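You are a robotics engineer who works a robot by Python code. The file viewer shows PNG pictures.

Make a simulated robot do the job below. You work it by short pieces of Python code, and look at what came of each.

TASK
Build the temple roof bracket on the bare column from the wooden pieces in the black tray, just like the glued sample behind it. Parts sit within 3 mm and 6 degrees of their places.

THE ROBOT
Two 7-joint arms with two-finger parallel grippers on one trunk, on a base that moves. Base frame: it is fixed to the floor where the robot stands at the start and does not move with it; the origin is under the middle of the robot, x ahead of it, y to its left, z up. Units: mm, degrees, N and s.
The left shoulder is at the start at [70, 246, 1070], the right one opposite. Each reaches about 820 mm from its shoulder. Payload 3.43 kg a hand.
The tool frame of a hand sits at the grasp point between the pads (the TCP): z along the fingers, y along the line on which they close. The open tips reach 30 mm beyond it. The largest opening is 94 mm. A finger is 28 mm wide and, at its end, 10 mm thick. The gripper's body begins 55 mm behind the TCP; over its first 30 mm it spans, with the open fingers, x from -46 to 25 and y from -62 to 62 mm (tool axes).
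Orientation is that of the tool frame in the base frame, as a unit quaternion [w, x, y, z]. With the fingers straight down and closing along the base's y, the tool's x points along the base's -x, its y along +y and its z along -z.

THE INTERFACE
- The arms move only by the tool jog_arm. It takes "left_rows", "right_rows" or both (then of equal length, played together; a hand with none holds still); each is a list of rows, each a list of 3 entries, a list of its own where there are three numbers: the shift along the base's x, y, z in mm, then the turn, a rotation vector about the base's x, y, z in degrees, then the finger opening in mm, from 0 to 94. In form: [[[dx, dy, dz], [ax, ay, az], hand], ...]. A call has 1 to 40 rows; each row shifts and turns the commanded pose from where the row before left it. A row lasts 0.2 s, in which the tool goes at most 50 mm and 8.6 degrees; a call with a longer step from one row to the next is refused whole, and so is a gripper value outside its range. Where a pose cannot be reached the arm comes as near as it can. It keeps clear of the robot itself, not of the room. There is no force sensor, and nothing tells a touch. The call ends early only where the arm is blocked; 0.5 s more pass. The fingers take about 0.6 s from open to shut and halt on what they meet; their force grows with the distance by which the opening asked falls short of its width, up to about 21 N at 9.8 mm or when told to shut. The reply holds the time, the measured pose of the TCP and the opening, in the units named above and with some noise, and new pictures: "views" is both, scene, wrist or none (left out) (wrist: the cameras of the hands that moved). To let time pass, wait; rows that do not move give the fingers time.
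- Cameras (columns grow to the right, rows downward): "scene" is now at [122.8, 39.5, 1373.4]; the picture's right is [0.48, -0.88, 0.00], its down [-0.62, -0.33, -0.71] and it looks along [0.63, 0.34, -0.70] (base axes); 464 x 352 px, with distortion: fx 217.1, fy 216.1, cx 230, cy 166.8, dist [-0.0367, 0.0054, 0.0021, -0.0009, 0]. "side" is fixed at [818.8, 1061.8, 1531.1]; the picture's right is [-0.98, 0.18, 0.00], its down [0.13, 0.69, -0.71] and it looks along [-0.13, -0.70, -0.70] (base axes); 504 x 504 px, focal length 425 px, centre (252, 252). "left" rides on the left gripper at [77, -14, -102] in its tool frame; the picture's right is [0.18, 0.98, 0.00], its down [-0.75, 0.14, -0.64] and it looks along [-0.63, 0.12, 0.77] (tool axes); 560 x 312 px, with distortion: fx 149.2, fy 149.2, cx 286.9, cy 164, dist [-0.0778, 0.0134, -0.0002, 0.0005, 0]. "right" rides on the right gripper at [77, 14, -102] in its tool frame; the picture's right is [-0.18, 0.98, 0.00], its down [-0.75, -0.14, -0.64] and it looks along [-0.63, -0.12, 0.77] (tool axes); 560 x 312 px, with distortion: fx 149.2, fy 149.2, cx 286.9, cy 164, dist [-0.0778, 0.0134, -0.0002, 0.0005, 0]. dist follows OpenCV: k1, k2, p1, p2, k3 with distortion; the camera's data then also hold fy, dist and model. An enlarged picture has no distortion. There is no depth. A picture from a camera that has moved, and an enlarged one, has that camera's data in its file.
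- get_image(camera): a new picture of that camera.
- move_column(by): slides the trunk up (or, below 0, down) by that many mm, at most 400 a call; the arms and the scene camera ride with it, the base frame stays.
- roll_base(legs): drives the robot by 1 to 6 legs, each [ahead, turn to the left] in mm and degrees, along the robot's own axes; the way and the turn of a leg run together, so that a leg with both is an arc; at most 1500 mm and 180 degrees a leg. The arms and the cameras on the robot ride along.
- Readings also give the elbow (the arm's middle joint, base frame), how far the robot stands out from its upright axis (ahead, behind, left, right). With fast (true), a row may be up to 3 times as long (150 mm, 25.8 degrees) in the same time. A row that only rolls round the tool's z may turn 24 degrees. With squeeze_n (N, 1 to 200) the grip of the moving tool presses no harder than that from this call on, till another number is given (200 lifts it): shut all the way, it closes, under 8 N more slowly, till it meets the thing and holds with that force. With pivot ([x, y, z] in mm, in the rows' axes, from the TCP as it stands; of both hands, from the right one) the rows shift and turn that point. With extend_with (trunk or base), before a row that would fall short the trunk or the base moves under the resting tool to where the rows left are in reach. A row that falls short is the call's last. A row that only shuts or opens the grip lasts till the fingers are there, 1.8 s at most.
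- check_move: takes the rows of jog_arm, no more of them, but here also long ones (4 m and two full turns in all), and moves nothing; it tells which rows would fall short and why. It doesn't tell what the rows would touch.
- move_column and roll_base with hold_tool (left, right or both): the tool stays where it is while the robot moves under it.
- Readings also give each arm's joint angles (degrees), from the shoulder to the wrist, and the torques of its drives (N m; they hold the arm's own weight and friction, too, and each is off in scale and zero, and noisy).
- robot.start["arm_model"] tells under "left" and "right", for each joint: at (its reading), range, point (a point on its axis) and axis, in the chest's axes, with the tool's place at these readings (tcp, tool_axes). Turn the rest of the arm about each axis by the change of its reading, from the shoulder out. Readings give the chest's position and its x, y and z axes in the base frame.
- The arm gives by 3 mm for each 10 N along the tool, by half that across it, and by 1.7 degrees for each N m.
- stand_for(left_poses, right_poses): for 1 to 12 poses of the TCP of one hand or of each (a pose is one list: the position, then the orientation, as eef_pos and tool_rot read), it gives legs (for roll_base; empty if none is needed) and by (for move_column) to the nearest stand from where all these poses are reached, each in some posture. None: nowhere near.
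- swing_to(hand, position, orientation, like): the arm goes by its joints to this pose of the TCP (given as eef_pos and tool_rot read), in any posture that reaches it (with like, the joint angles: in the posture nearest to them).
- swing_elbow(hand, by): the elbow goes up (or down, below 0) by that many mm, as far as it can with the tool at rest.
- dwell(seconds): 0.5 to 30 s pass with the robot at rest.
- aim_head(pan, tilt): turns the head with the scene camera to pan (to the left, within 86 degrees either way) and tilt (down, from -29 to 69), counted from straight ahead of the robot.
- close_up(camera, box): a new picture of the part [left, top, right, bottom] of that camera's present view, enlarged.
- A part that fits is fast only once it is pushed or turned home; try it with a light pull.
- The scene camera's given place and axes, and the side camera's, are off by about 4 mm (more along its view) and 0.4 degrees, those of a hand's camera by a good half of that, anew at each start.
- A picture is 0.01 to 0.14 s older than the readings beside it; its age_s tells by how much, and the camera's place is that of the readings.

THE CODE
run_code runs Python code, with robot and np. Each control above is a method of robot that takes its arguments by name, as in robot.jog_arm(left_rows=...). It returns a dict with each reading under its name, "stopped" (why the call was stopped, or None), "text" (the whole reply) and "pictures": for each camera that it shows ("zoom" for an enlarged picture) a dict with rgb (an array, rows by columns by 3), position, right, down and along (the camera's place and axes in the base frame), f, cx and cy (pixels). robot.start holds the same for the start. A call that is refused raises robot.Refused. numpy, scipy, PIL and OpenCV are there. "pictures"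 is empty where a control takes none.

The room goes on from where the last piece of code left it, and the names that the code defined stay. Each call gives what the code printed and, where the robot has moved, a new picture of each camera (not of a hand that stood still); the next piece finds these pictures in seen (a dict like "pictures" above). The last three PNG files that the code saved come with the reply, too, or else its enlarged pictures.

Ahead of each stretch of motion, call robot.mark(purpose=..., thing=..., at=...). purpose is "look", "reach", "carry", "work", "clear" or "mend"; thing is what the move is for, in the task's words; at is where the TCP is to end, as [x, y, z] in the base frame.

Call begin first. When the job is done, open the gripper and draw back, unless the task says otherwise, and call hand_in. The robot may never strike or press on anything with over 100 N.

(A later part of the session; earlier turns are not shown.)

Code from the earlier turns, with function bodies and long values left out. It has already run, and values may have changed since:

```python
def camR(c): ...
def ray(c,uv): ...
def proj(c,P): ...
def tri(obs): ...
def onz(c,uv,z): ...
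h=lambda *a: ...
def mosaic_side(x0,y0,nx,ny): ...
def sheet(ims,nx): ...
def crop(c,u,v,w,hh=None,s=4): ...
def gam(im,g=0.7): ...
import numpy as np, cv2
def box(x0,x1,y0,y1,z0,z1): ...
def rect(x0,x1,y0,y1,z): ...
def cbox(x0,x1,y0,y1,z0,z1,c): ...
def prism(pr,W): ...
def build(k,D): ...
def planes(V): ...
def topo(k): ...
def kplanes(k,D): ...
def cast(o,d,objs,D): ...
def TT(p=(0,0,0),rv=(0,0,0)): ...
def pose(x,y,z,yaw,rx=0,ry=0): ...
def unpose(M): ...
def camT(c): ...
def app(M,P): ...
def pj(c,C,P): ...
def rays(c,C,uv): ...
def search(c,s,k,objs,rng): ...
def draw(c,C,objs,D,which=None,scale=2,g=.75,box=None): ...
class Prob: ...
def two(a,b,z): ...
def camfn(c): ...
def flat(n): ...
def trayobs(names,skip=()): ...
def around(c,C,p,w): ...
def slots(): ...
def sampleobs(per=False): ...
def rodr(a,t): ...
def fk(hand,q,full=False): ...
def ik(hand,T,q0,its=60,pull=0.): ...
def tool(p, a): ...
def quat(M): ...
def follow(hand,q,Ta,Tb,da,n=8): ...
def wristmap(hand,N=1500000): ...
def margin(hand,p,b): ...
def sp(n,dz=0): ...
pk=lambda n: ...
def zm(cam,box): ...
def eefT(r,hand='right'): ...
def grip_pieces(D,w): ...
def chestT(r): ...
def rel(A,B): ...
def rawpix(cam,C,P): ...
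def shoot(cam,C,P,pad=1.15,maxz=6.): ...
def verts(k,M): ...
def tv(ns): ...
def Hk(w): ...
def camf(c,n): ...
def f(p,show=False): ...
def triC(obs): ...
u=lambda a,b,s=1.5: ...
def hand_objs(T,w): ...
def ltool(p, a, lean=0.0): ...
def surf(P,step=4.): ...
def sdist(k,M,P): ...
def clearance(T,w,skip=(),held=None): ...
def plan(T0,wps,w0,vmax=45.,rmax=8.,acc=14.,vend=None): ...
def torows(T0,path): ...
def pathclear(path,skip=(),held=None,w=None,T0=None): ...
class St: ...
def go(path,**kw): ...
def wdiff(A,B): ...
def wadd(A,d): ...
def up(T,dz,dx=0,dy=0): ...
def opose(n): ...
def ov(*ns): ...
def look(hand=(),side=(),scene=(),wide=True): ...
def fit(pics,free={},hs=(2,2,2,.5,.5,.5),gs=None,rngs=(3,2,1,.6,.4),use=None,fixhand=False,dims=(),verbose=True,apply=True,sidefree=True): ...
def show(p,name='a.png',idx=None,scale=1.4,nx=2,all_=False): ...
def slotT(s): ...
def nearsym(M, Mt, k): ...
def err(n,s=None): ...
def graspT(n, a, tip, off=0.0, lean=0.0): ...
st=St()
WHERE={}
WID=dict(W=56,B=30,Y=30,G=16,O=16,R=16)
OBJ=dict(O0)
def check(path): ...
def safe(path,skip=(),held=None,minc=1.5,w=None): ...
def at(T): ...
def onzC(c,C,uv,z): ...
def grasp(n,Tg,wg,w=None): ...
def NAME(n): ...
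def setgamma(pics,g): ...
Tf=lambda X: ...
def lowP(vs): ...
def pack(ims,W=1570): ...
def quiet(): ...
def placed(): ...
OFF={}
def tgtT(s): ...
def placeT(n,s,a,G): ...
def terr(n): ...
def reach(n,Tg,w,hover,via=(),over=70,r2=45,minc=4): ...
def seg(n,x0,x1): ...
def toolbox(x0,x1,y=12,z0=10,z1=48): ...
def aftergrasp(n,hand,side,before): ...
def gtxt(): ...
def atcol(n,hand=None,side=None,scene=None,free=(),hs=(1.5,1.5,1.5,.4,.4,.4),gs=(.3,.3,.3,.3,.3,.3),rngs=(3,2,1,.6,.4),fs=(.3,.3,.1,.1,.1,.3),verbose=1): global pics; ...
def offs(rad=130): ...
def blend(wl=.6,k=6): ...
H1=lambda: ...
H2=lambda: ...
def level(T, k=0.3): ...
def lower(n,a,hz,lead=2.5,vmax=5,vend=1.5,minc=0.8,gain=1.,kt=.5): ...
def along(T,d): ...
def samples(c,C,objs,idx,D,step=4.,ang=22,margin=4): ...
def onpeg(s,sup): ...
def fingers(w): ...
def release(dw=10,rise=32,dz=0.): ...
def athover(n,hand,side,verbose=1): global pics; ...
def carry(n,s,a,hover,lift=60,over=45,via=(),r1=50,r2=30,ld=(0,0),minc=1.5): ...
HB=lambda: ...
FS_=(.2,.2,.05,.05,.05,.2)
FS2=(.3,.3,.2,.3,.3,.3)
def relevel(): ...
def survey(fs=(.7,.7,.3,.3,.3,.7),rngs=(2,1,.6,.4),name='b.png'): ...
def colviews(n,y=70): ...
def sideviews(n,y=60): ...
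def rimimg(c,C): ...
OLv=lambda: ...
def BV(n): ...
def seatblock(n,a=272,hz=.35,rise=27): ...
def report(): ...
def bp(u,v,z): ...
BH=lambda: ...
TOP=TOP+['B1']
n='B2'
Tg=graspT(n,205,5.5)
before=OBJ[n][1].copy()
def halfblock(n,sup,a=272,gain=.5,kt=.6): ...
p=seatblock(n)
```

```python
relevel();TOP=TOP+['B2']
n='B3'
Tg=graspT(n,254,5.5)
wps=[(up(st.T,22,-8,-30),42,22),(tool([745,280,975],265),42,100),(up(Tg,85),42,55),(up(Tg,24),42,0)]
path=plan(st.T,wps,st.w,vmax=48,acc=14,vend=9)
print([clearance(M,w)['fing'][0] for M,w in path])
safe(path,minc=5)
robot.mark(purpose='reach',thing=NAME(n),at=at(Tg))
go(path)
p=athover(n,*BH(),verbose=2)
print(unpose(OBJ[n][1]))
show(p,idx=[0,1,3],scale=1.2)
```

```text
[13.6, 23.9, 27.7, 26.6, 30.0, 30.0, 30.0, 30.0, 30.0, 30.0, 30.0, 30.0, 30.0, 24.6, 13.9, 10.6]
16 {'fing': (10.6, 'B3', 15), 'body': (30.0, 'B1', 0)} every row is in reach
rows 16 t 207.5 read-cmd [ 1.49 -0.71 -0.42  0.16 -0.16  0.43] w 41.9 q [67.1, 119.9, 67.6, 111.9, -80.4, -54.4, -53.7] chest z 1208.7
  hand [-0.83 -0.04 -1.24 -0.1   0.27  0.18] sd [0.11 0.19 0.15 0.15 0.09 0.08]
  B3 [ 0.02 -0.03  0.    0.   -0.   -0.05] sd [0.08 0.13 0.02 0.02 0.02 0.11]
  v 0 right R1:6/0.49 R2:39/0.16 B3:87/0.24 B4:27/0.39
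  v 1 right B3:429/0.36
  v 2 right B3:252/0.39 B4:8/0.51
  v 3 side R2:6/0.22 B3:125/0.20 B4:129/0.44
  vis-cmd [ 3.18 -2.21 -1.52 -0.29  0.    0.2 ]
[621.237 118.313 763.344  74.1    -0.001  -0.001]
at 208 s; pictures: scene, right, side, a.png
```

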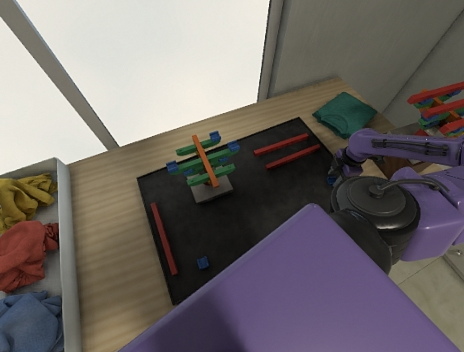

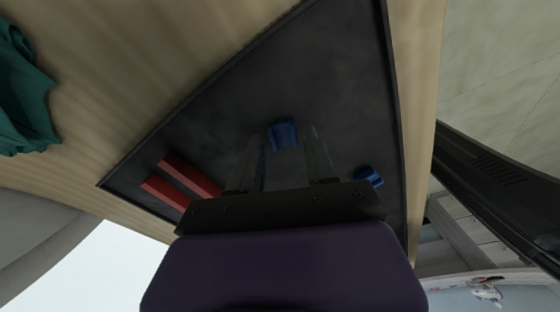

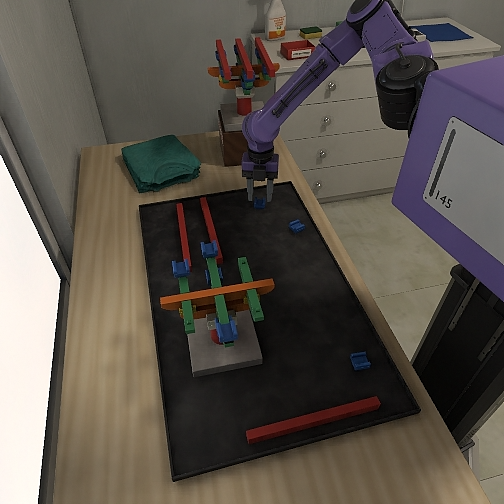

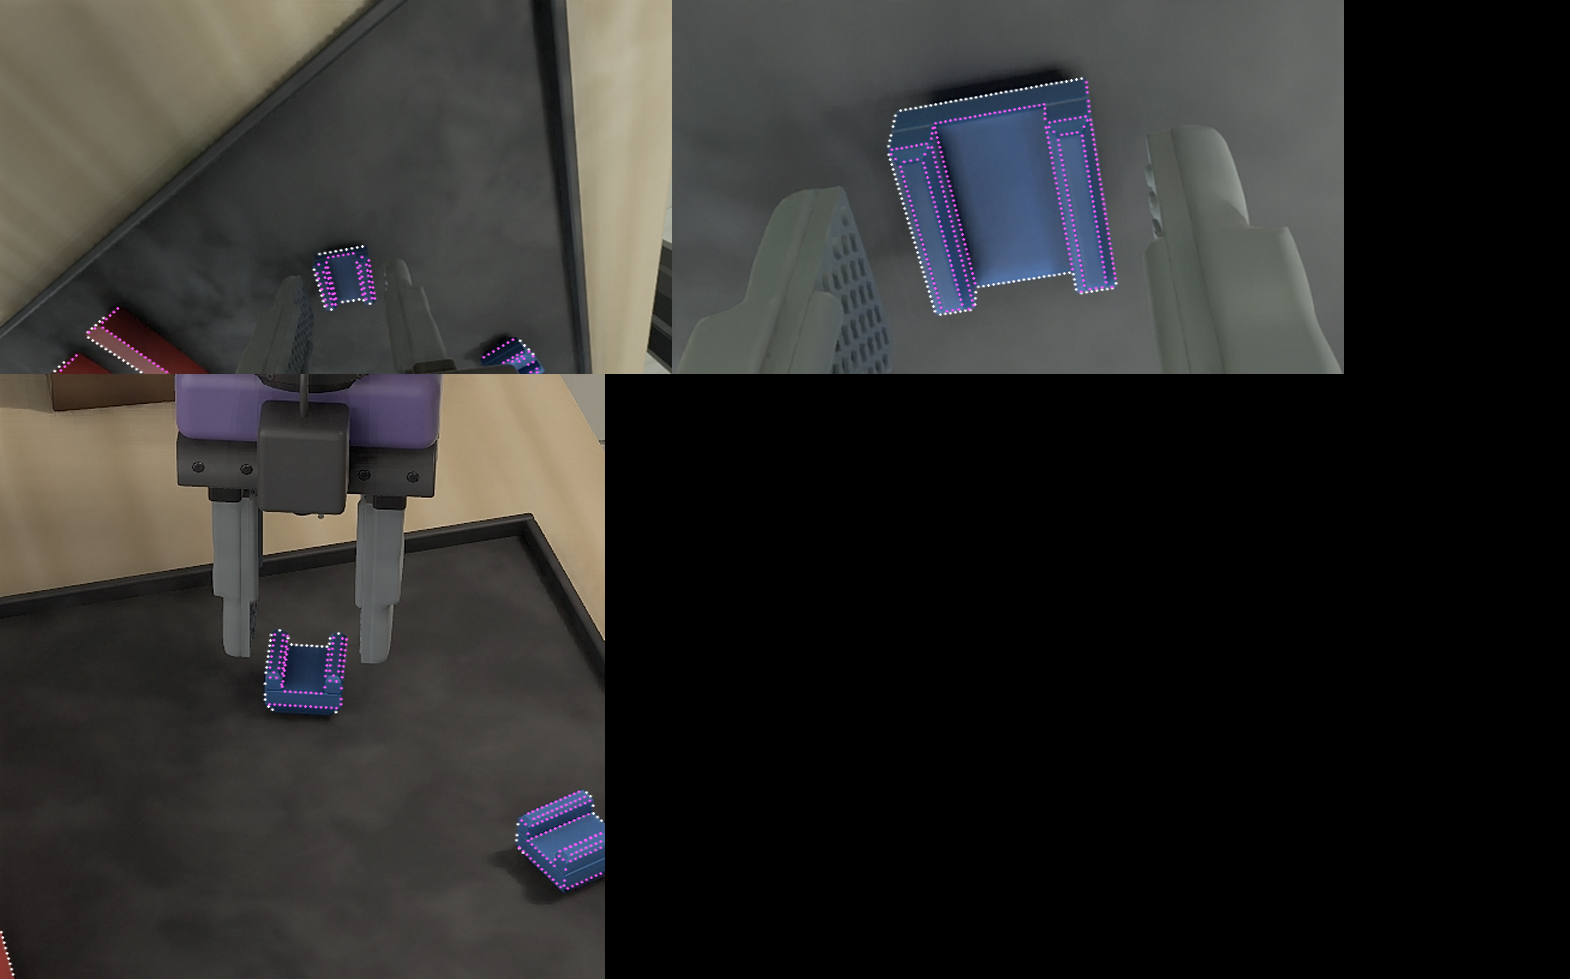

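```python
def afterblock(n,before):
    assert WID[n[0]]-2.5<st.wr<WID[n[0]]+1.2,st.wr
    pics=look(*BH())
    p=fit(pics,hs=(1.5,1.5,1.5,.4,.4,.4),gs=(1.5,.6,1.2,.15,.2,.2),rngs=(3,2,1,.6,.4));print('G',gtxt(),'moved',wdiff(before,opose(n)).round(2))
    assert np.abs(wdiff(before,opose(n))).max()<2.5
    return p
Tg=graspT(n,254,5.5);before=OBJ[n][1].copy()
grasp(n,Tg,24.5)
p=afterblock(n,before)
relevel();onpeg('b2f+','GM1')
EXP=np.array([4.2,-2.0,0,0,-.15,0.1])
carry(n,'b2f+',272,9.5,lift=80,over=48,via=[(tool([815,360,1016],266),100)],r1=55,r2=30,ld=(12,15),minc=2.3)
relevel()
p=atcol(n,*BV(n),free=TOP,hs=(2.5,2.5,2.5,.5,.5,.5),rngs=(4,3,2,1,.6,.4),fs=(.2,.2,.1,.2,.05,.2))
show(p,idx=[1,2,3,5],scale=1.2)
```

```text
5 {'fing': (5.4, 'B3', 1), 'body': (30.0, 'B1', 0)} every row is in reach
rows 6 t 209.4 read-cmd [ 1.64  0.58  2.13  0.15  0.19 -0.  ] w 29.7 q [67.5, 116.4, 64.2, 109.1, -82.1, -50.6, -53.2] chest z 1208.7
  hand [ 0.55 -0.13  0.04  0.06 -0.02 -0.26] sd [0.14 0.33 0.3  0.3  0.16 0.11]
  grip [-0.45 -0.07 -0.26 -0.01 -0.16 -0.24] sd [0.1  0.05 0.14 0.12 0.13 0.08]
  res [0.3, 0.49, 0.48, 0.35]
  vis-cmd [ 3.73 -2.33 -1.48 -0.23 -0.01 -0.06]
G [ 0.45 -0.07 35.76  0.01 -0.16  0.24] moved [ 0.51 -0.53 -0.22  0.21 -0.07 -0.5 ]
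target b2f+ [ 0.25  0.24  0.   -0.12]
21 {'fing': (11.6, 'tray', 0), 'body': (30.0, 'B1', 0), 'held': (2.1, 'GM1', 20)} every row is in reach
Traceback (most recent call last):
  File "code111", line 12, in <module>
    carry(n,'b2f+',272,9.5,lift=80,over=48,via=[(tool([815,360,1016],266),100)],r1=55,r2=30,ld=(12,15),minc=2.3)
    ~~~~~^^^^^^^^^^^^^^^^^^^^^^^^^^^^^^^^^^^^^^^^^^^^^^^^^^^^^^^^^^^^^^^^^^^^^^^^^^^^^^^^^^^^^^^^^^^^^^^^^^^^^^^
  File "code58", line 7, in carry
    safe(path,held=(n,st.G),w=st.wr,minc=minc)
    ~~~~^^^^^^^^^^^^^^^^^^^^^^^^^^^^^^^^^^^^^^
  File "code29", line 9, in safe
    assert min(v[0] for v in c.values())>=minc,c
           ^^^^^^^^^^^^^^^^^^^^^^^^^^^^^^^^^^^
AssertionError: {'fing': (11.6, 'tray', 0), 'body': (30.0, 'B1', 0), 'held': (2.1, 'GM1', 20)}
at 209 s; pictures: scene, right, side, 773_zoom.png, 774_zoom.png, 775_zoom.png
```

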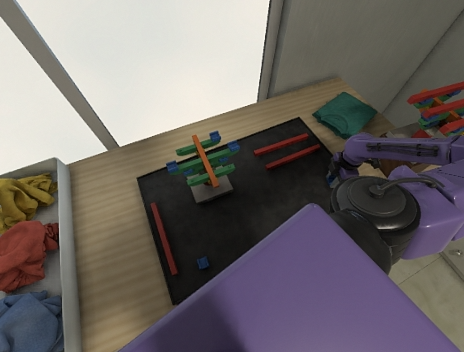

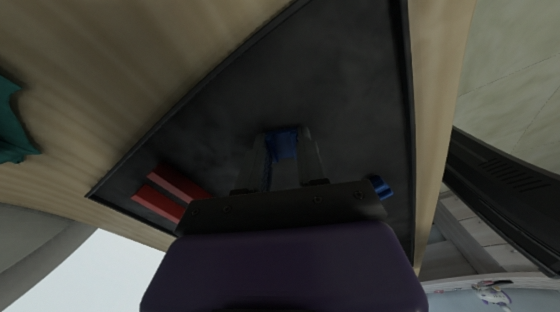

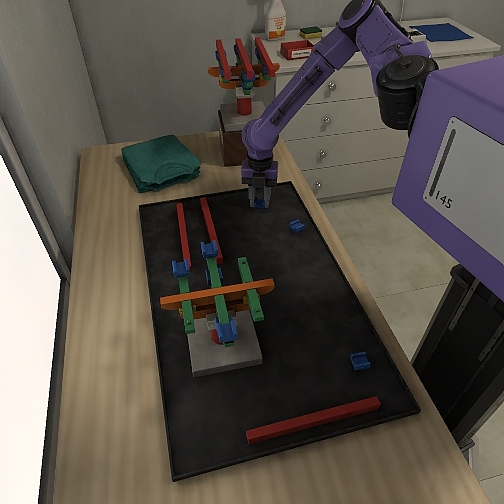

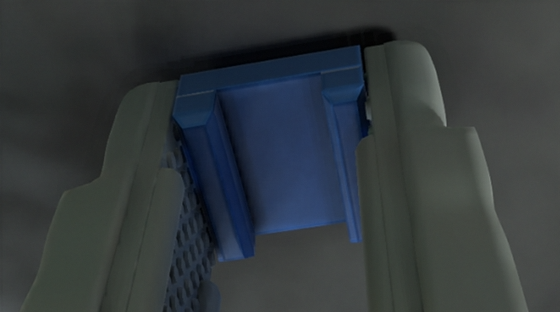

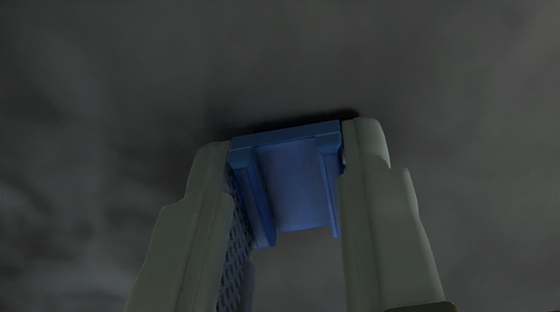

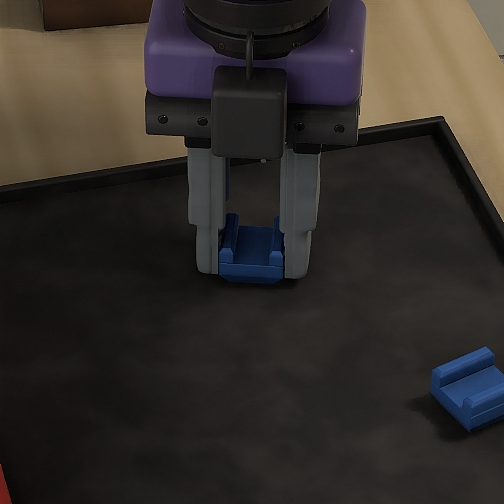

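```python
carry(n,'b2f+',272,10,lift=80,over=48,via=[(tool([815,360,1016],266),100)],r1=55,r2=30,ld=(12,15),minc=2.3)
relevel()
p=atcol(n,*BV(n),free=TOP,hs=(2.5,2.5,2.5,.5,.5,.5),rngs=(4,3,2,1,.6,.4),fs=(.2,.2,.1,.2,.05,.2))
show(p,idx=[1,2,3,5],scale=1.2)
```

```text
21 {'fing': (11.5, 'tray', 0), 'body': (30.0, 'B1', 0), 'held': (2.6, 'GM1', 20)} every row is in reach
rows 21 t 214.2 read-cmd [ 0.3  -1.81  1.9   0.18 -0.22  0.11] w 29.7 q [75.4, 38.1, 102.3, 92.7, -63.2, -114.7, 13.8] chest z 1206.9
  hand [-0.42 -0.67 -0.87  0.16  0.    0.  ] sd [0.03 0.06 0.08 0.03 0.03 0.02]
  GM1 [ 0.04 -0.03  0.02  0.3  -0.01  0.11] sd [0.05 0.09 0.08 0.1  0.05 0.05]
  GL [ 0.07 -0.04  0.01  0.    0.04  0.03] sd [0.03 0.06 0.06 0.06 0.05 0.03]
  GS [ 0.08 -0.08  0.02  0.03  0.02  0.05] sd [0.04 0.07 0.07 0.09 0.05 0.05]
  OL [ 0.02 -0.11 -0.01 -0.07  0.02 -0.02] sd [0.06 0.05 0.05 0.11 0.04 0.03]
  B1 [ 0.14 -0.06  0.01 -0.01  0.   -0.01] sd [0.09 0.15 0.09 0.2  0.05 0.19]
  B2 [ 0.03 -0.05  0.    0.02  0.    0.01] sd [0.12 0.09 0.09 0.19 0.05 0.18]
  grip [ 0.31 -0.11 -0.54 -0.09  0.07  0.01] sd [0.05 0.05 0.07 0.15 0.12 0.08]
  B6 [-0.07 -0.03  0.09 -0.05  0.02 -0.01] sd [0.03 0.06 0.06 0.15 0.05 0.1 ]
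  scene [-0.52 -0.46 -0.77 -0.03  0.06 -0.01] sd [0.7  0.62 0.49 0.05 0.06 0.03]
  res [0.2, 0.42, 0.27, 0.22, 0.18, 0.24]
  vis-cmd [ 3.78 -2.67 -0.87  0.16 -0.15  0.1 ]
G [ 0.14 -0.18 36.3   0.1  -0.09  0.23] 
TO TARGET [-0.38 -0.25  8.58  0.08 -0.03  0.01]
   GL   g2    [ 0.06  0.05  0.01  0.    0.04 -0.07]
   GS   g2n   [-0.15 -0.44  0.02  0.03  0.01  0.16]
   GM1  g2f   [ 0.16  0.21  0.02  0.3  -0.02 -0.01]
   OL   o2    [-0.09 -0.14 -0.01 -0.07  0.02  0.25]
   B6   b2c+  [ 0.58 -0.02  0.09 -0.05  0.02  0.09]
   B1   b2c-  [ 0.26  0.33  0.01 -0.01  0.    0.08]
   B2   b2f-  [ 0.14 -0.31  0.    0.02  0.    0.1 ]
at 214 s; pictures: scene, right, side, a.png
```

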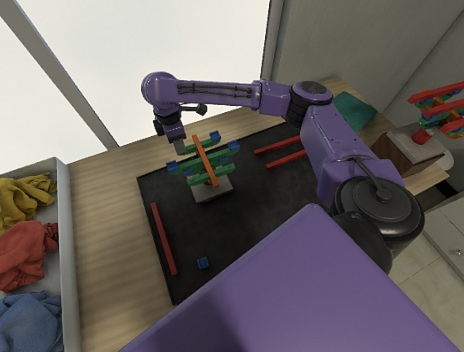

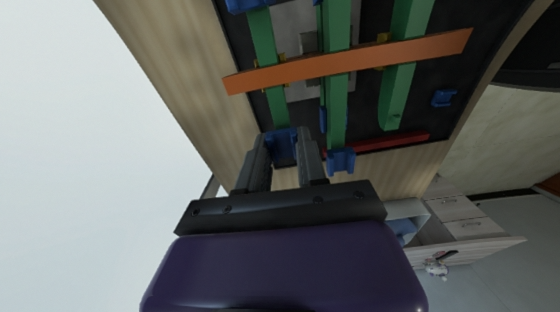

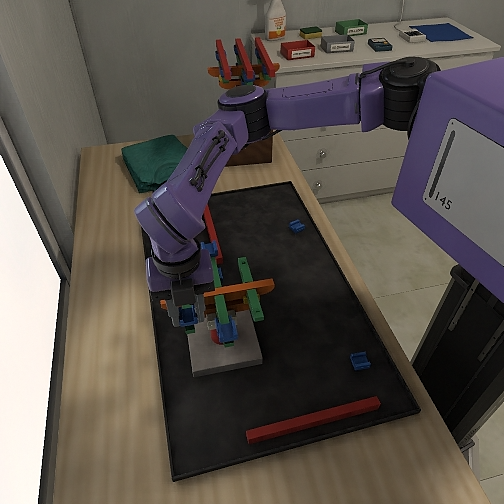

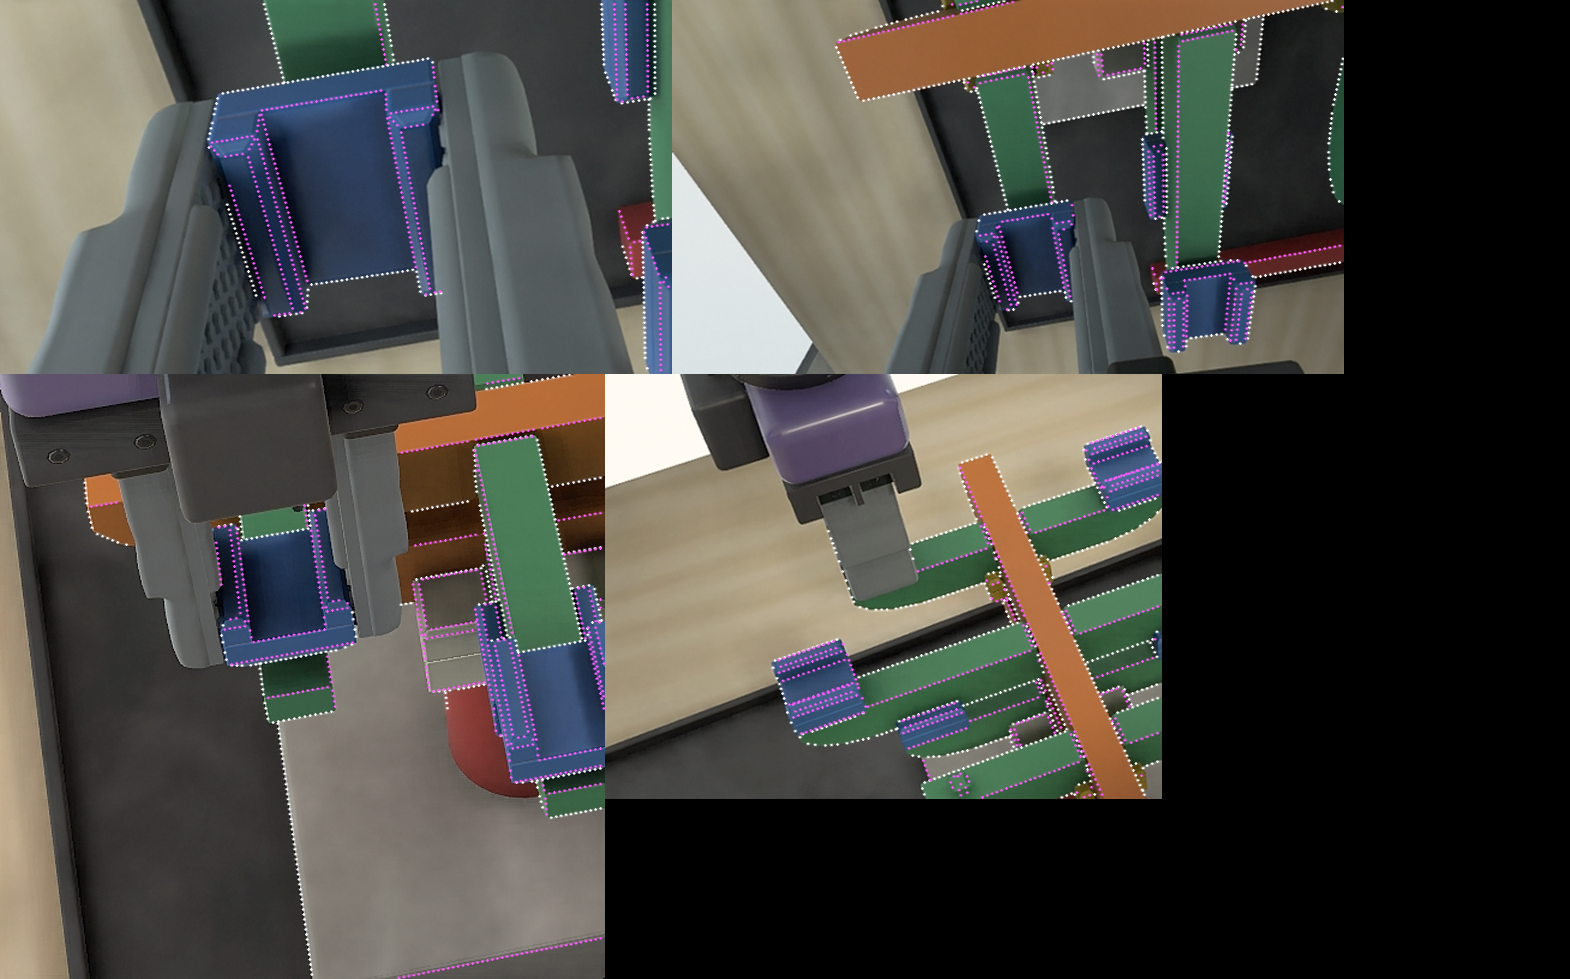

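```python
p=halfblock(n,'GM1',gain=.55,kt=.3)
show(p,idx=[2,3],scale=1.2)
```

```text
target b2f+ [ 0.17  0.21  0.   -0.01]
[-0.3  -0.22  8.58  0.08 -0.03 -0.1 ]
{'fing': (9.3, 'GM1', 3), 'body': (30.0, 'B1', 0), 'held': (-2.8, 'GM1', 3)}
rows 4 t 215.2 read-cmd [ 0.83 -1.15  1.59  0.2  -0.07  0.06] w 29.7 q [75.0, 37.9, 102.1, 92.2, -63.9, -114.0, 13.2] chest z 1206.9
G [ 0.15 -0.18 36.3   0.11 -0.09  0.24] 
TO TARGET [ 0.65 -0.23  3.88  0.07 -0.03 -0.1 ]
   GL   g2    [ 0.03  0.09  0.02  0.02  0.2  -0.06]
   GS   g2n   [-0.17 -0.41  0.08  0.01  0.16  0.14]
   GM1  g2f   [ 0.26  0.16 -0.16  0.21 -0.01 -0.18]
   OL   o2    [-0.07 -0.17 -0.04 -0.14  0.01  0.25]
   B6   b2c+  [ 0.46  0.03  0.17 -0.08  0.39  0.11]
   B1   b2c-  [ 0.29  0.3   0.02 -0.04  0.03  0.06]
   B2   b2f-  [-0.14 -0.52 -0.12  0.05  0.04  0.07]
at 215 s; pictures: scene, right, side, a.png
```

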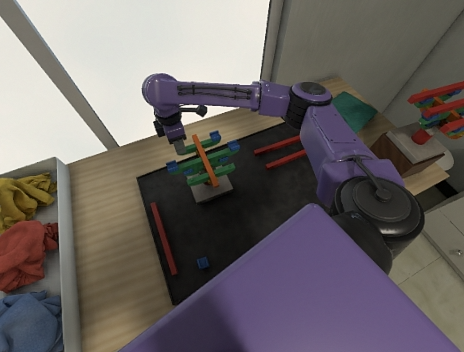

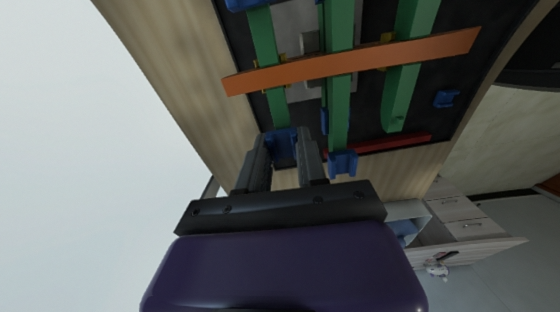

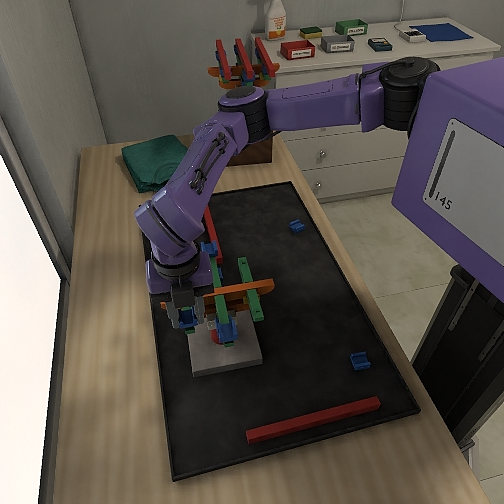

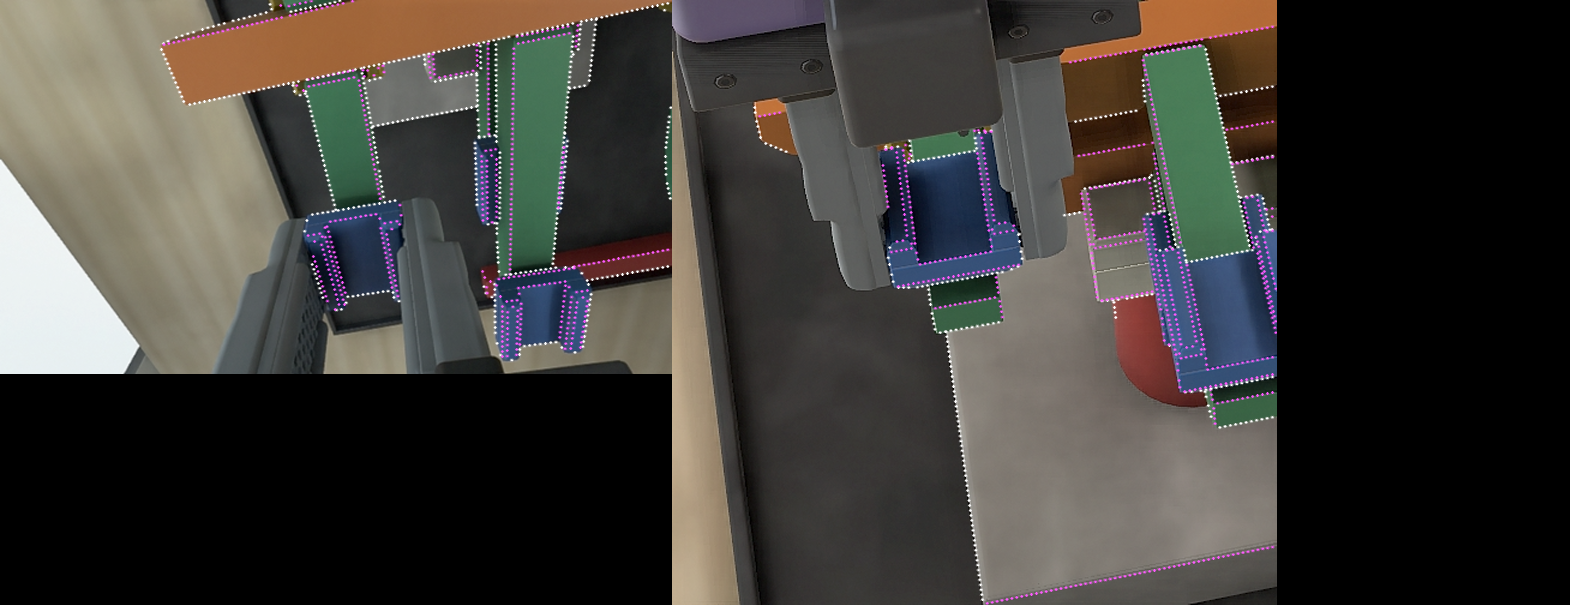

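```python
relevel();onpeg('b2f+','GM1');OFF['b2f+']=(.3,.2,0,-.1)
p=seatblock(n)
show(p,idx=[2,3],scale=1.2)
```

```text
target b2f+ [ 0.45  0.16  0.   -0.18]
{'fing': (6.8, 'GM1', 2), 'body': (30.0, 'B1', 0), 'held': (-2.8, 'GM1', 0)}
rows 3 t 216.1 read-cmd [ 1.34 -3.04  4.22  0.22 -0.24  0.05] w 29.7 q [74.8, 38.1, 102.0, 92.3, -64.3, -113.6, 12.9] chest z 1206.9
G [ 0.13 -0.19 36.36  0.11 -0.08  0.24] 
TO TARGET [ 0.44 -0.91  1.13  0.08 -0.08 -0.02]
   GL   g2    [ 0.04  0.06  0.    0.02  0.17 -0.07]
   GS   g2n   [-0.15 -0.44  0.08  0.12  0.15  0.12]
   GM1  g2f   [ 0.26 -0.04 -0.04  0.55 -0.09 -0.11]
   OL   o2    [-0.09 -0.26  0.03  0.16  0.03  0.2 ]
   B6   b2c+  [ 0.47  0.03  0.18 -0.06  0.38  0.1 ]
   B1   b2c-  [ 0.29  0.27  0.01 -0.04  0.03  0.04]
   B2   b2f-  [-0.16 -0.73 -0.02  0.06  0.12  0.07]
NOT RELEASED [ 0.44 -0.91  1.13  0.08 -0.08 -0.02] 0.5489307101557598
at 216 s; pictures: scene, side, a.png
```

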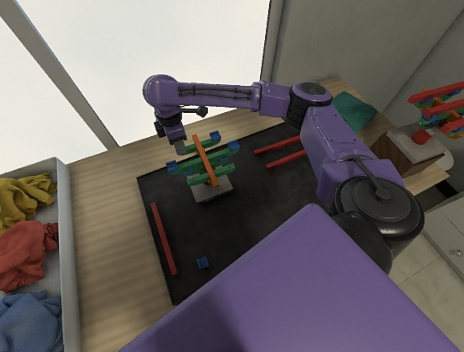

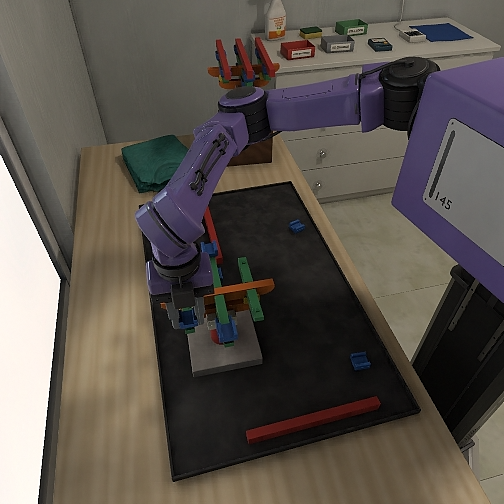

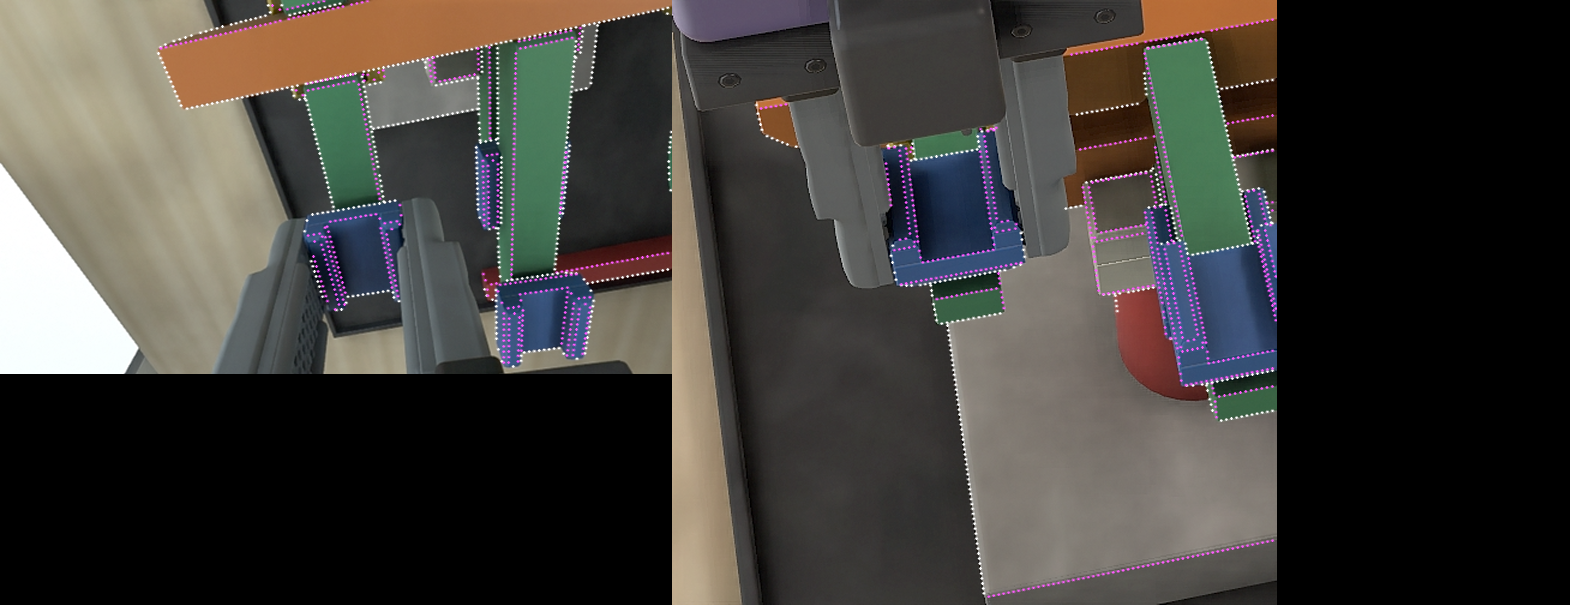

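```python
p=seatblock(n,hz=.1)
show(p,idx=[2,3],scale=1.2)
```

```text
{'fing': (6.8, 'GM1', 1), 'body': (30.0, 'B1', 0), 'held': (-0.5, 'GM1', 0)}
rows 2 t 216.5 read-cmd [ 2.02 -1.81  2.25  0.15 -0.17  0.05] w 29.7 q [74.7, 38.1, 101.9, 92.5, -64.5, -113.4, 13.0] chest z 1206.9
G [ 0.13 -0.19 36.36  0.12 -0.07  0.25] 
TO TARGET [-0.26 -0.75  0.11  0.08 -0.08 -0.05]
   GL   g2    [ 0.02  0.   -0.03  0.01  0.2  -0.07]
   GS   g2n   [-0.18 -0.36  0.06 -0.03  0.13  0.08]
   GM1  g2f   [ 0.22 -0.03 -0.06  0.15 -0.12  0.17]
   OL   o2    [-0.07 -0.16  0.   -0.15  0.02  0.16]
   B6   b2c+  [ 0.5   0.02  0.18 -0.04  0.32  0.08]
   B1   b2c-  [ 0.29  0.26  0.01 -0.04  0.03  0.02]
   B2   b2f-  [ 0.32 -0.6   0.12 -0.06  0.21  0.16]
{'fing': (4.8, 'B3', 0), 'body': (30.0, 'B1', 0)}
rows 5 t 218.2 read-cmd [ 1.72 -1.01  0.85  0.15 -0.17  0.05] w 39.6 q [76.2, 37.9, 103.3, 92.8, -61.3, -117.0, 15.1] chest z 1209.7
   GL   g2    [ 0.05  0.04  0.03 -0.01  0.1  -0.07]
   GS   g2n   [-0.21 -0.34  0.09 -0.02  0.26  0.1 ]
   GM1  g2f   [ 0.27 -0.1   0.03  0.04 -0.43  0.24]
   OL   o2    [-0.08 -0.16  0.02 -0.24 -0.01  0.19]
   B6   b2c+  [ 0.52  0.01  0.16 -0.07  0.3   0.06]
   B1   b2c-  [ 0.28  0.27 -0.01 -0.06  0.05  0.  ]
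   B2   b2f-  [ 0.47 -0.55  0.15 -0.04  0.19  0.32]
   B3   b2f+  [-0.14 -0.5   0.1   0.22 -0.01 -0.11]
at 218 s; pictures: scene, right, side, a.png
```

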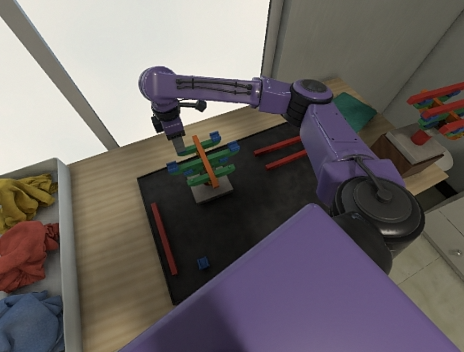

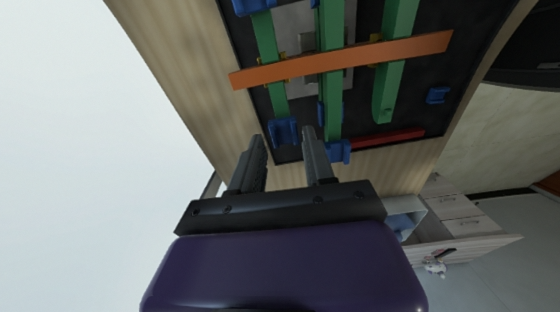

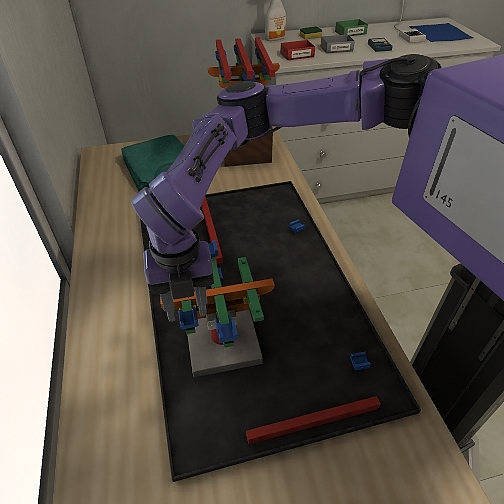

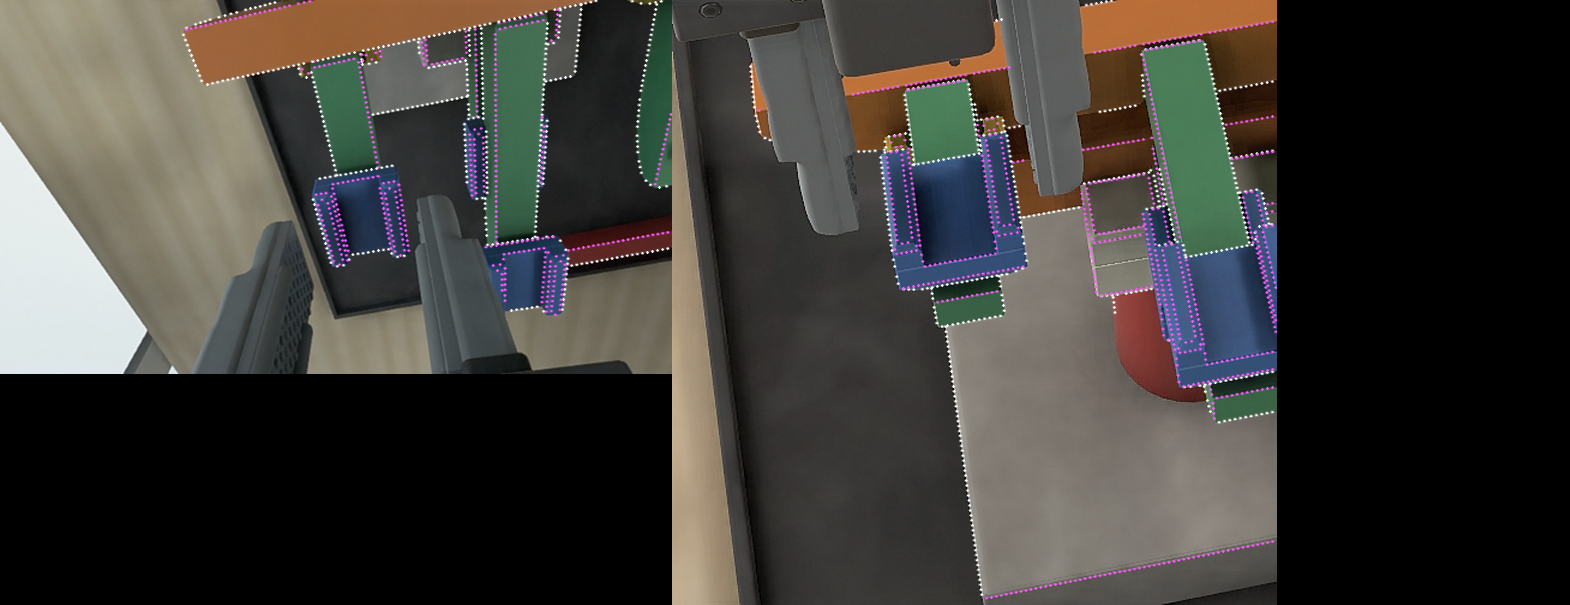

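```python
relevel();TOP=TOP+['B3']
n='B7'
Tg=graspT(n,179,5.5)
wps=[(up(st.T,22,-22,0),42,20),(tool([660,625,1005],225),42,80),(up(Tg,90,12,0),42,55),(up(Tg,24),42,0)]
path=plan(st.T,wps,st.w,vmax=48,acc=14,vend=9)
print(len(path),check(path))
for M,w in path: print(at(M),round(np.degrees(np.arctan2(M[1,0],M[0,0]))%360),clearance(M,w))
print(check(path+[(Tg,42)]))
for a in (179,359): print(a,check([(graspT(n,a,5.5),42)]))
print(robot.start['arm_model']['right'] if len(str(robot.start['arm_model']['right']))<2000 else '')
```

```text
19 every row is in reach
[840.7, 614.4, 996.4] 272 {'fing': (15.1, 'B3'), 'body': (30.0, 'B1')}
[824.7, 614.6, 1008.5] 272 {'fing': (27.1, 'B3'), 'body': (30.0, 'B1')}
[808.8, 615.4, 1012.3] 268 {'fing': (30.0, 'B1'), 'body': (30.0, 'B1')}
[784.5, 616.9, 1011.3] 261 {'fing': (29.9, 'B6'), 'body': (30.0, 'B1')}
[757.8, 618.7, 1009.9] 253 {'fing': (28.7, 'B6'), 'body': (30.0, 'B1')}
[731.2, 620.4, 1008.4] 245 {'fing': (30.0, 'B1'), 'body': (30.0, 'B1')}
[705.4, 622.6, 1004.8] 238 {'fing': (30.0, 'B1'), 'body': (30.0, 'B1')}
[680.7, 625.3, 998.2] 230 {'fing': (30.0, 'B1'), 'body': (30.0, 'B1')}
[656.9, 628.5, 988.6] 222 {'fing': (29.3, 'GS'), 'body': (30.0, 'B1')}
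[633.8, 632.5, 975.7] 215 {'fing': (30.0, 'B1'), 'body': (30.0, 'B1')}
[611.9, 637.0, 959.5] 207 {'fing': (30.0, 'B1'), 'body': (30.0, 'B1')}
[591.0, 642.1, 940.4] 199 {'fing': (30.0, 'B1'), 'body': (30.0, 'B1')}
[570.7, 647.1, 921.2] 192 {'fing': (30.0, 'B1'), 'body': (30.0, 'B1')}
[556.5, 650.4, 904.9] 184 {'fing': (30.0, 'B1'), 'body': (30.0, 'B1')}
[545.2, 652.9, 887.9] 179 {'fing': (30.0, 'B1'), 'body': (30.0, 'B1')}
[533.0, 655.1, 861.1] 179 {'fing': (30.0, 'B1'), 'body': (30.0, 'B1')}
[527.2, 655.7, 840.5] 179 {'fing': (25.2, 'B7'), 'body': (30.0, 'B1')}
[524.8, 655.7, 827.6] 179 {'fing': (14.0, 'B7'), 'body': (30.0, 'B1')}
[523.9, 655.7, 822.8] 179 {'fing': (10.6, 'B7'), 'body': (30.0, 'B1')}
every row is in reach
179 every row is in reach
359 every row is in reach
{'at': [168.43, -5.89, 46.01, 104.61, 16.03, -74.5, 69.14], 'range': [[-66.0, 170.0], [-23.0, 147.0], [-147.0, 147.0], [2.0, 144.0], [-164.0, 164.0], [-164.0, 164.0], [-172.0, 172.0]], 'point': [[69.9, -177.2, 0.0], [69.9, -246.4, 0.0], [87.2, -237.5, 84.7], [147.4, -195.5, 275.9], [221.6, -115.9, 254.1], [356.7, 35.8, 151.7], [356.7, 35.8, 96.7]], 'axis': [[0.0, -1.0, -0.0001], [0.9797, 0.0, -0.2005], [0.1995, 0.1024, 0.9745], [-0.7192, 0.6908, 0.0746], [0.5938, 0.6668, -0.4504], [0.8092, -0.3083, -0.5001], [0.0001, 0.0001, -1.0]], 'slides': [False, False, False, False, False, False, False], 'tcp': [356.7, 35.8, -38.3], 'tool_axes': [[-1.0, 0.0, -0.0001], [0.0, 1.0, 0.0001], [0.0001, 0.0001, -1.0]]}
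at 218 s; pictures: scene, side
```

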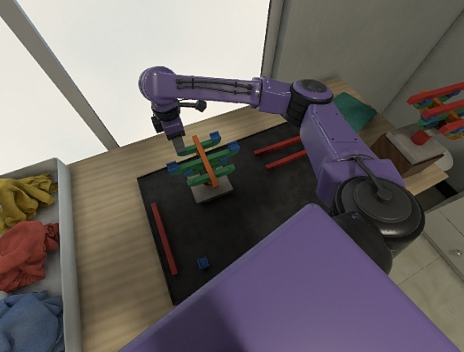

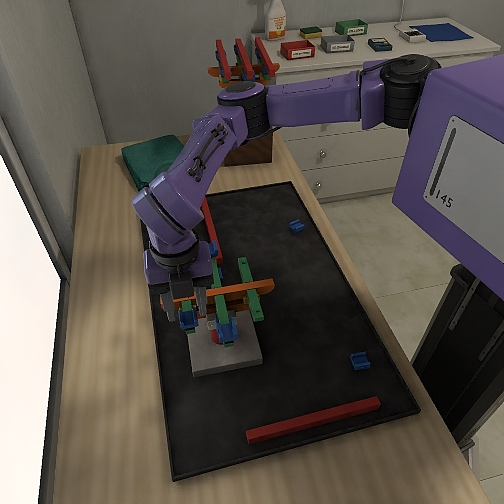

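```python
safe(path,minc=5)
robot.mark(purpose='reach',thing=NAME(n),at=at(Tg))
r=go(path);print({k:v for k,v in r.items() if 'elbow' in k})
p=athover(n,*BH(),verbose=2)
print(unpose(OBJ[n][1]))
show(p,idx=[0,1,3],scale=1.2)
```

```text
19 {'fing': (10.6, 'B7', 18), 'body': (30.0, 'B1', 0)} every row is in reach
rows 19 t 222.4 read-cmd [ 1.79 -1.82  1.76 -0.29 -0.05  0.08] w 42.0 q [69.0, 24.6, 67.3, 127.0, -96.6, -93.8, 153.9] chest z 1208.4
{'left_elbow': [375.1, 868.8, 1486.4], 'right_elbow': [687.4, 378.5, 1099.6]}
  hand [ 0.33 -0.32 -0.46  0.04  0.22  0.28] sd [0.15 0.13 0.14 0.14 0.19 0.13]
  B7 [-0.04  0.02  0.    0.   -0.   -0.01] sd [0.06 0.06 0.02 0.02 0.02 0.15]
  v 0 right R3:58/0.20 B7:95/0.38
  v 1 right B7:444/0.41
  v 2 right R3:4/1.04 B7:253/0.48
  v 3 side R3:56/0.17 B7:145/0.37
  vis-cmd [ 4.64 -3.03 -1.16 -0.13  0.06  0.36]
[523.884 655.727 763.344 179.078  -0.      0.   ]
at 222 s; pictures: scene, right, side, a.png
```

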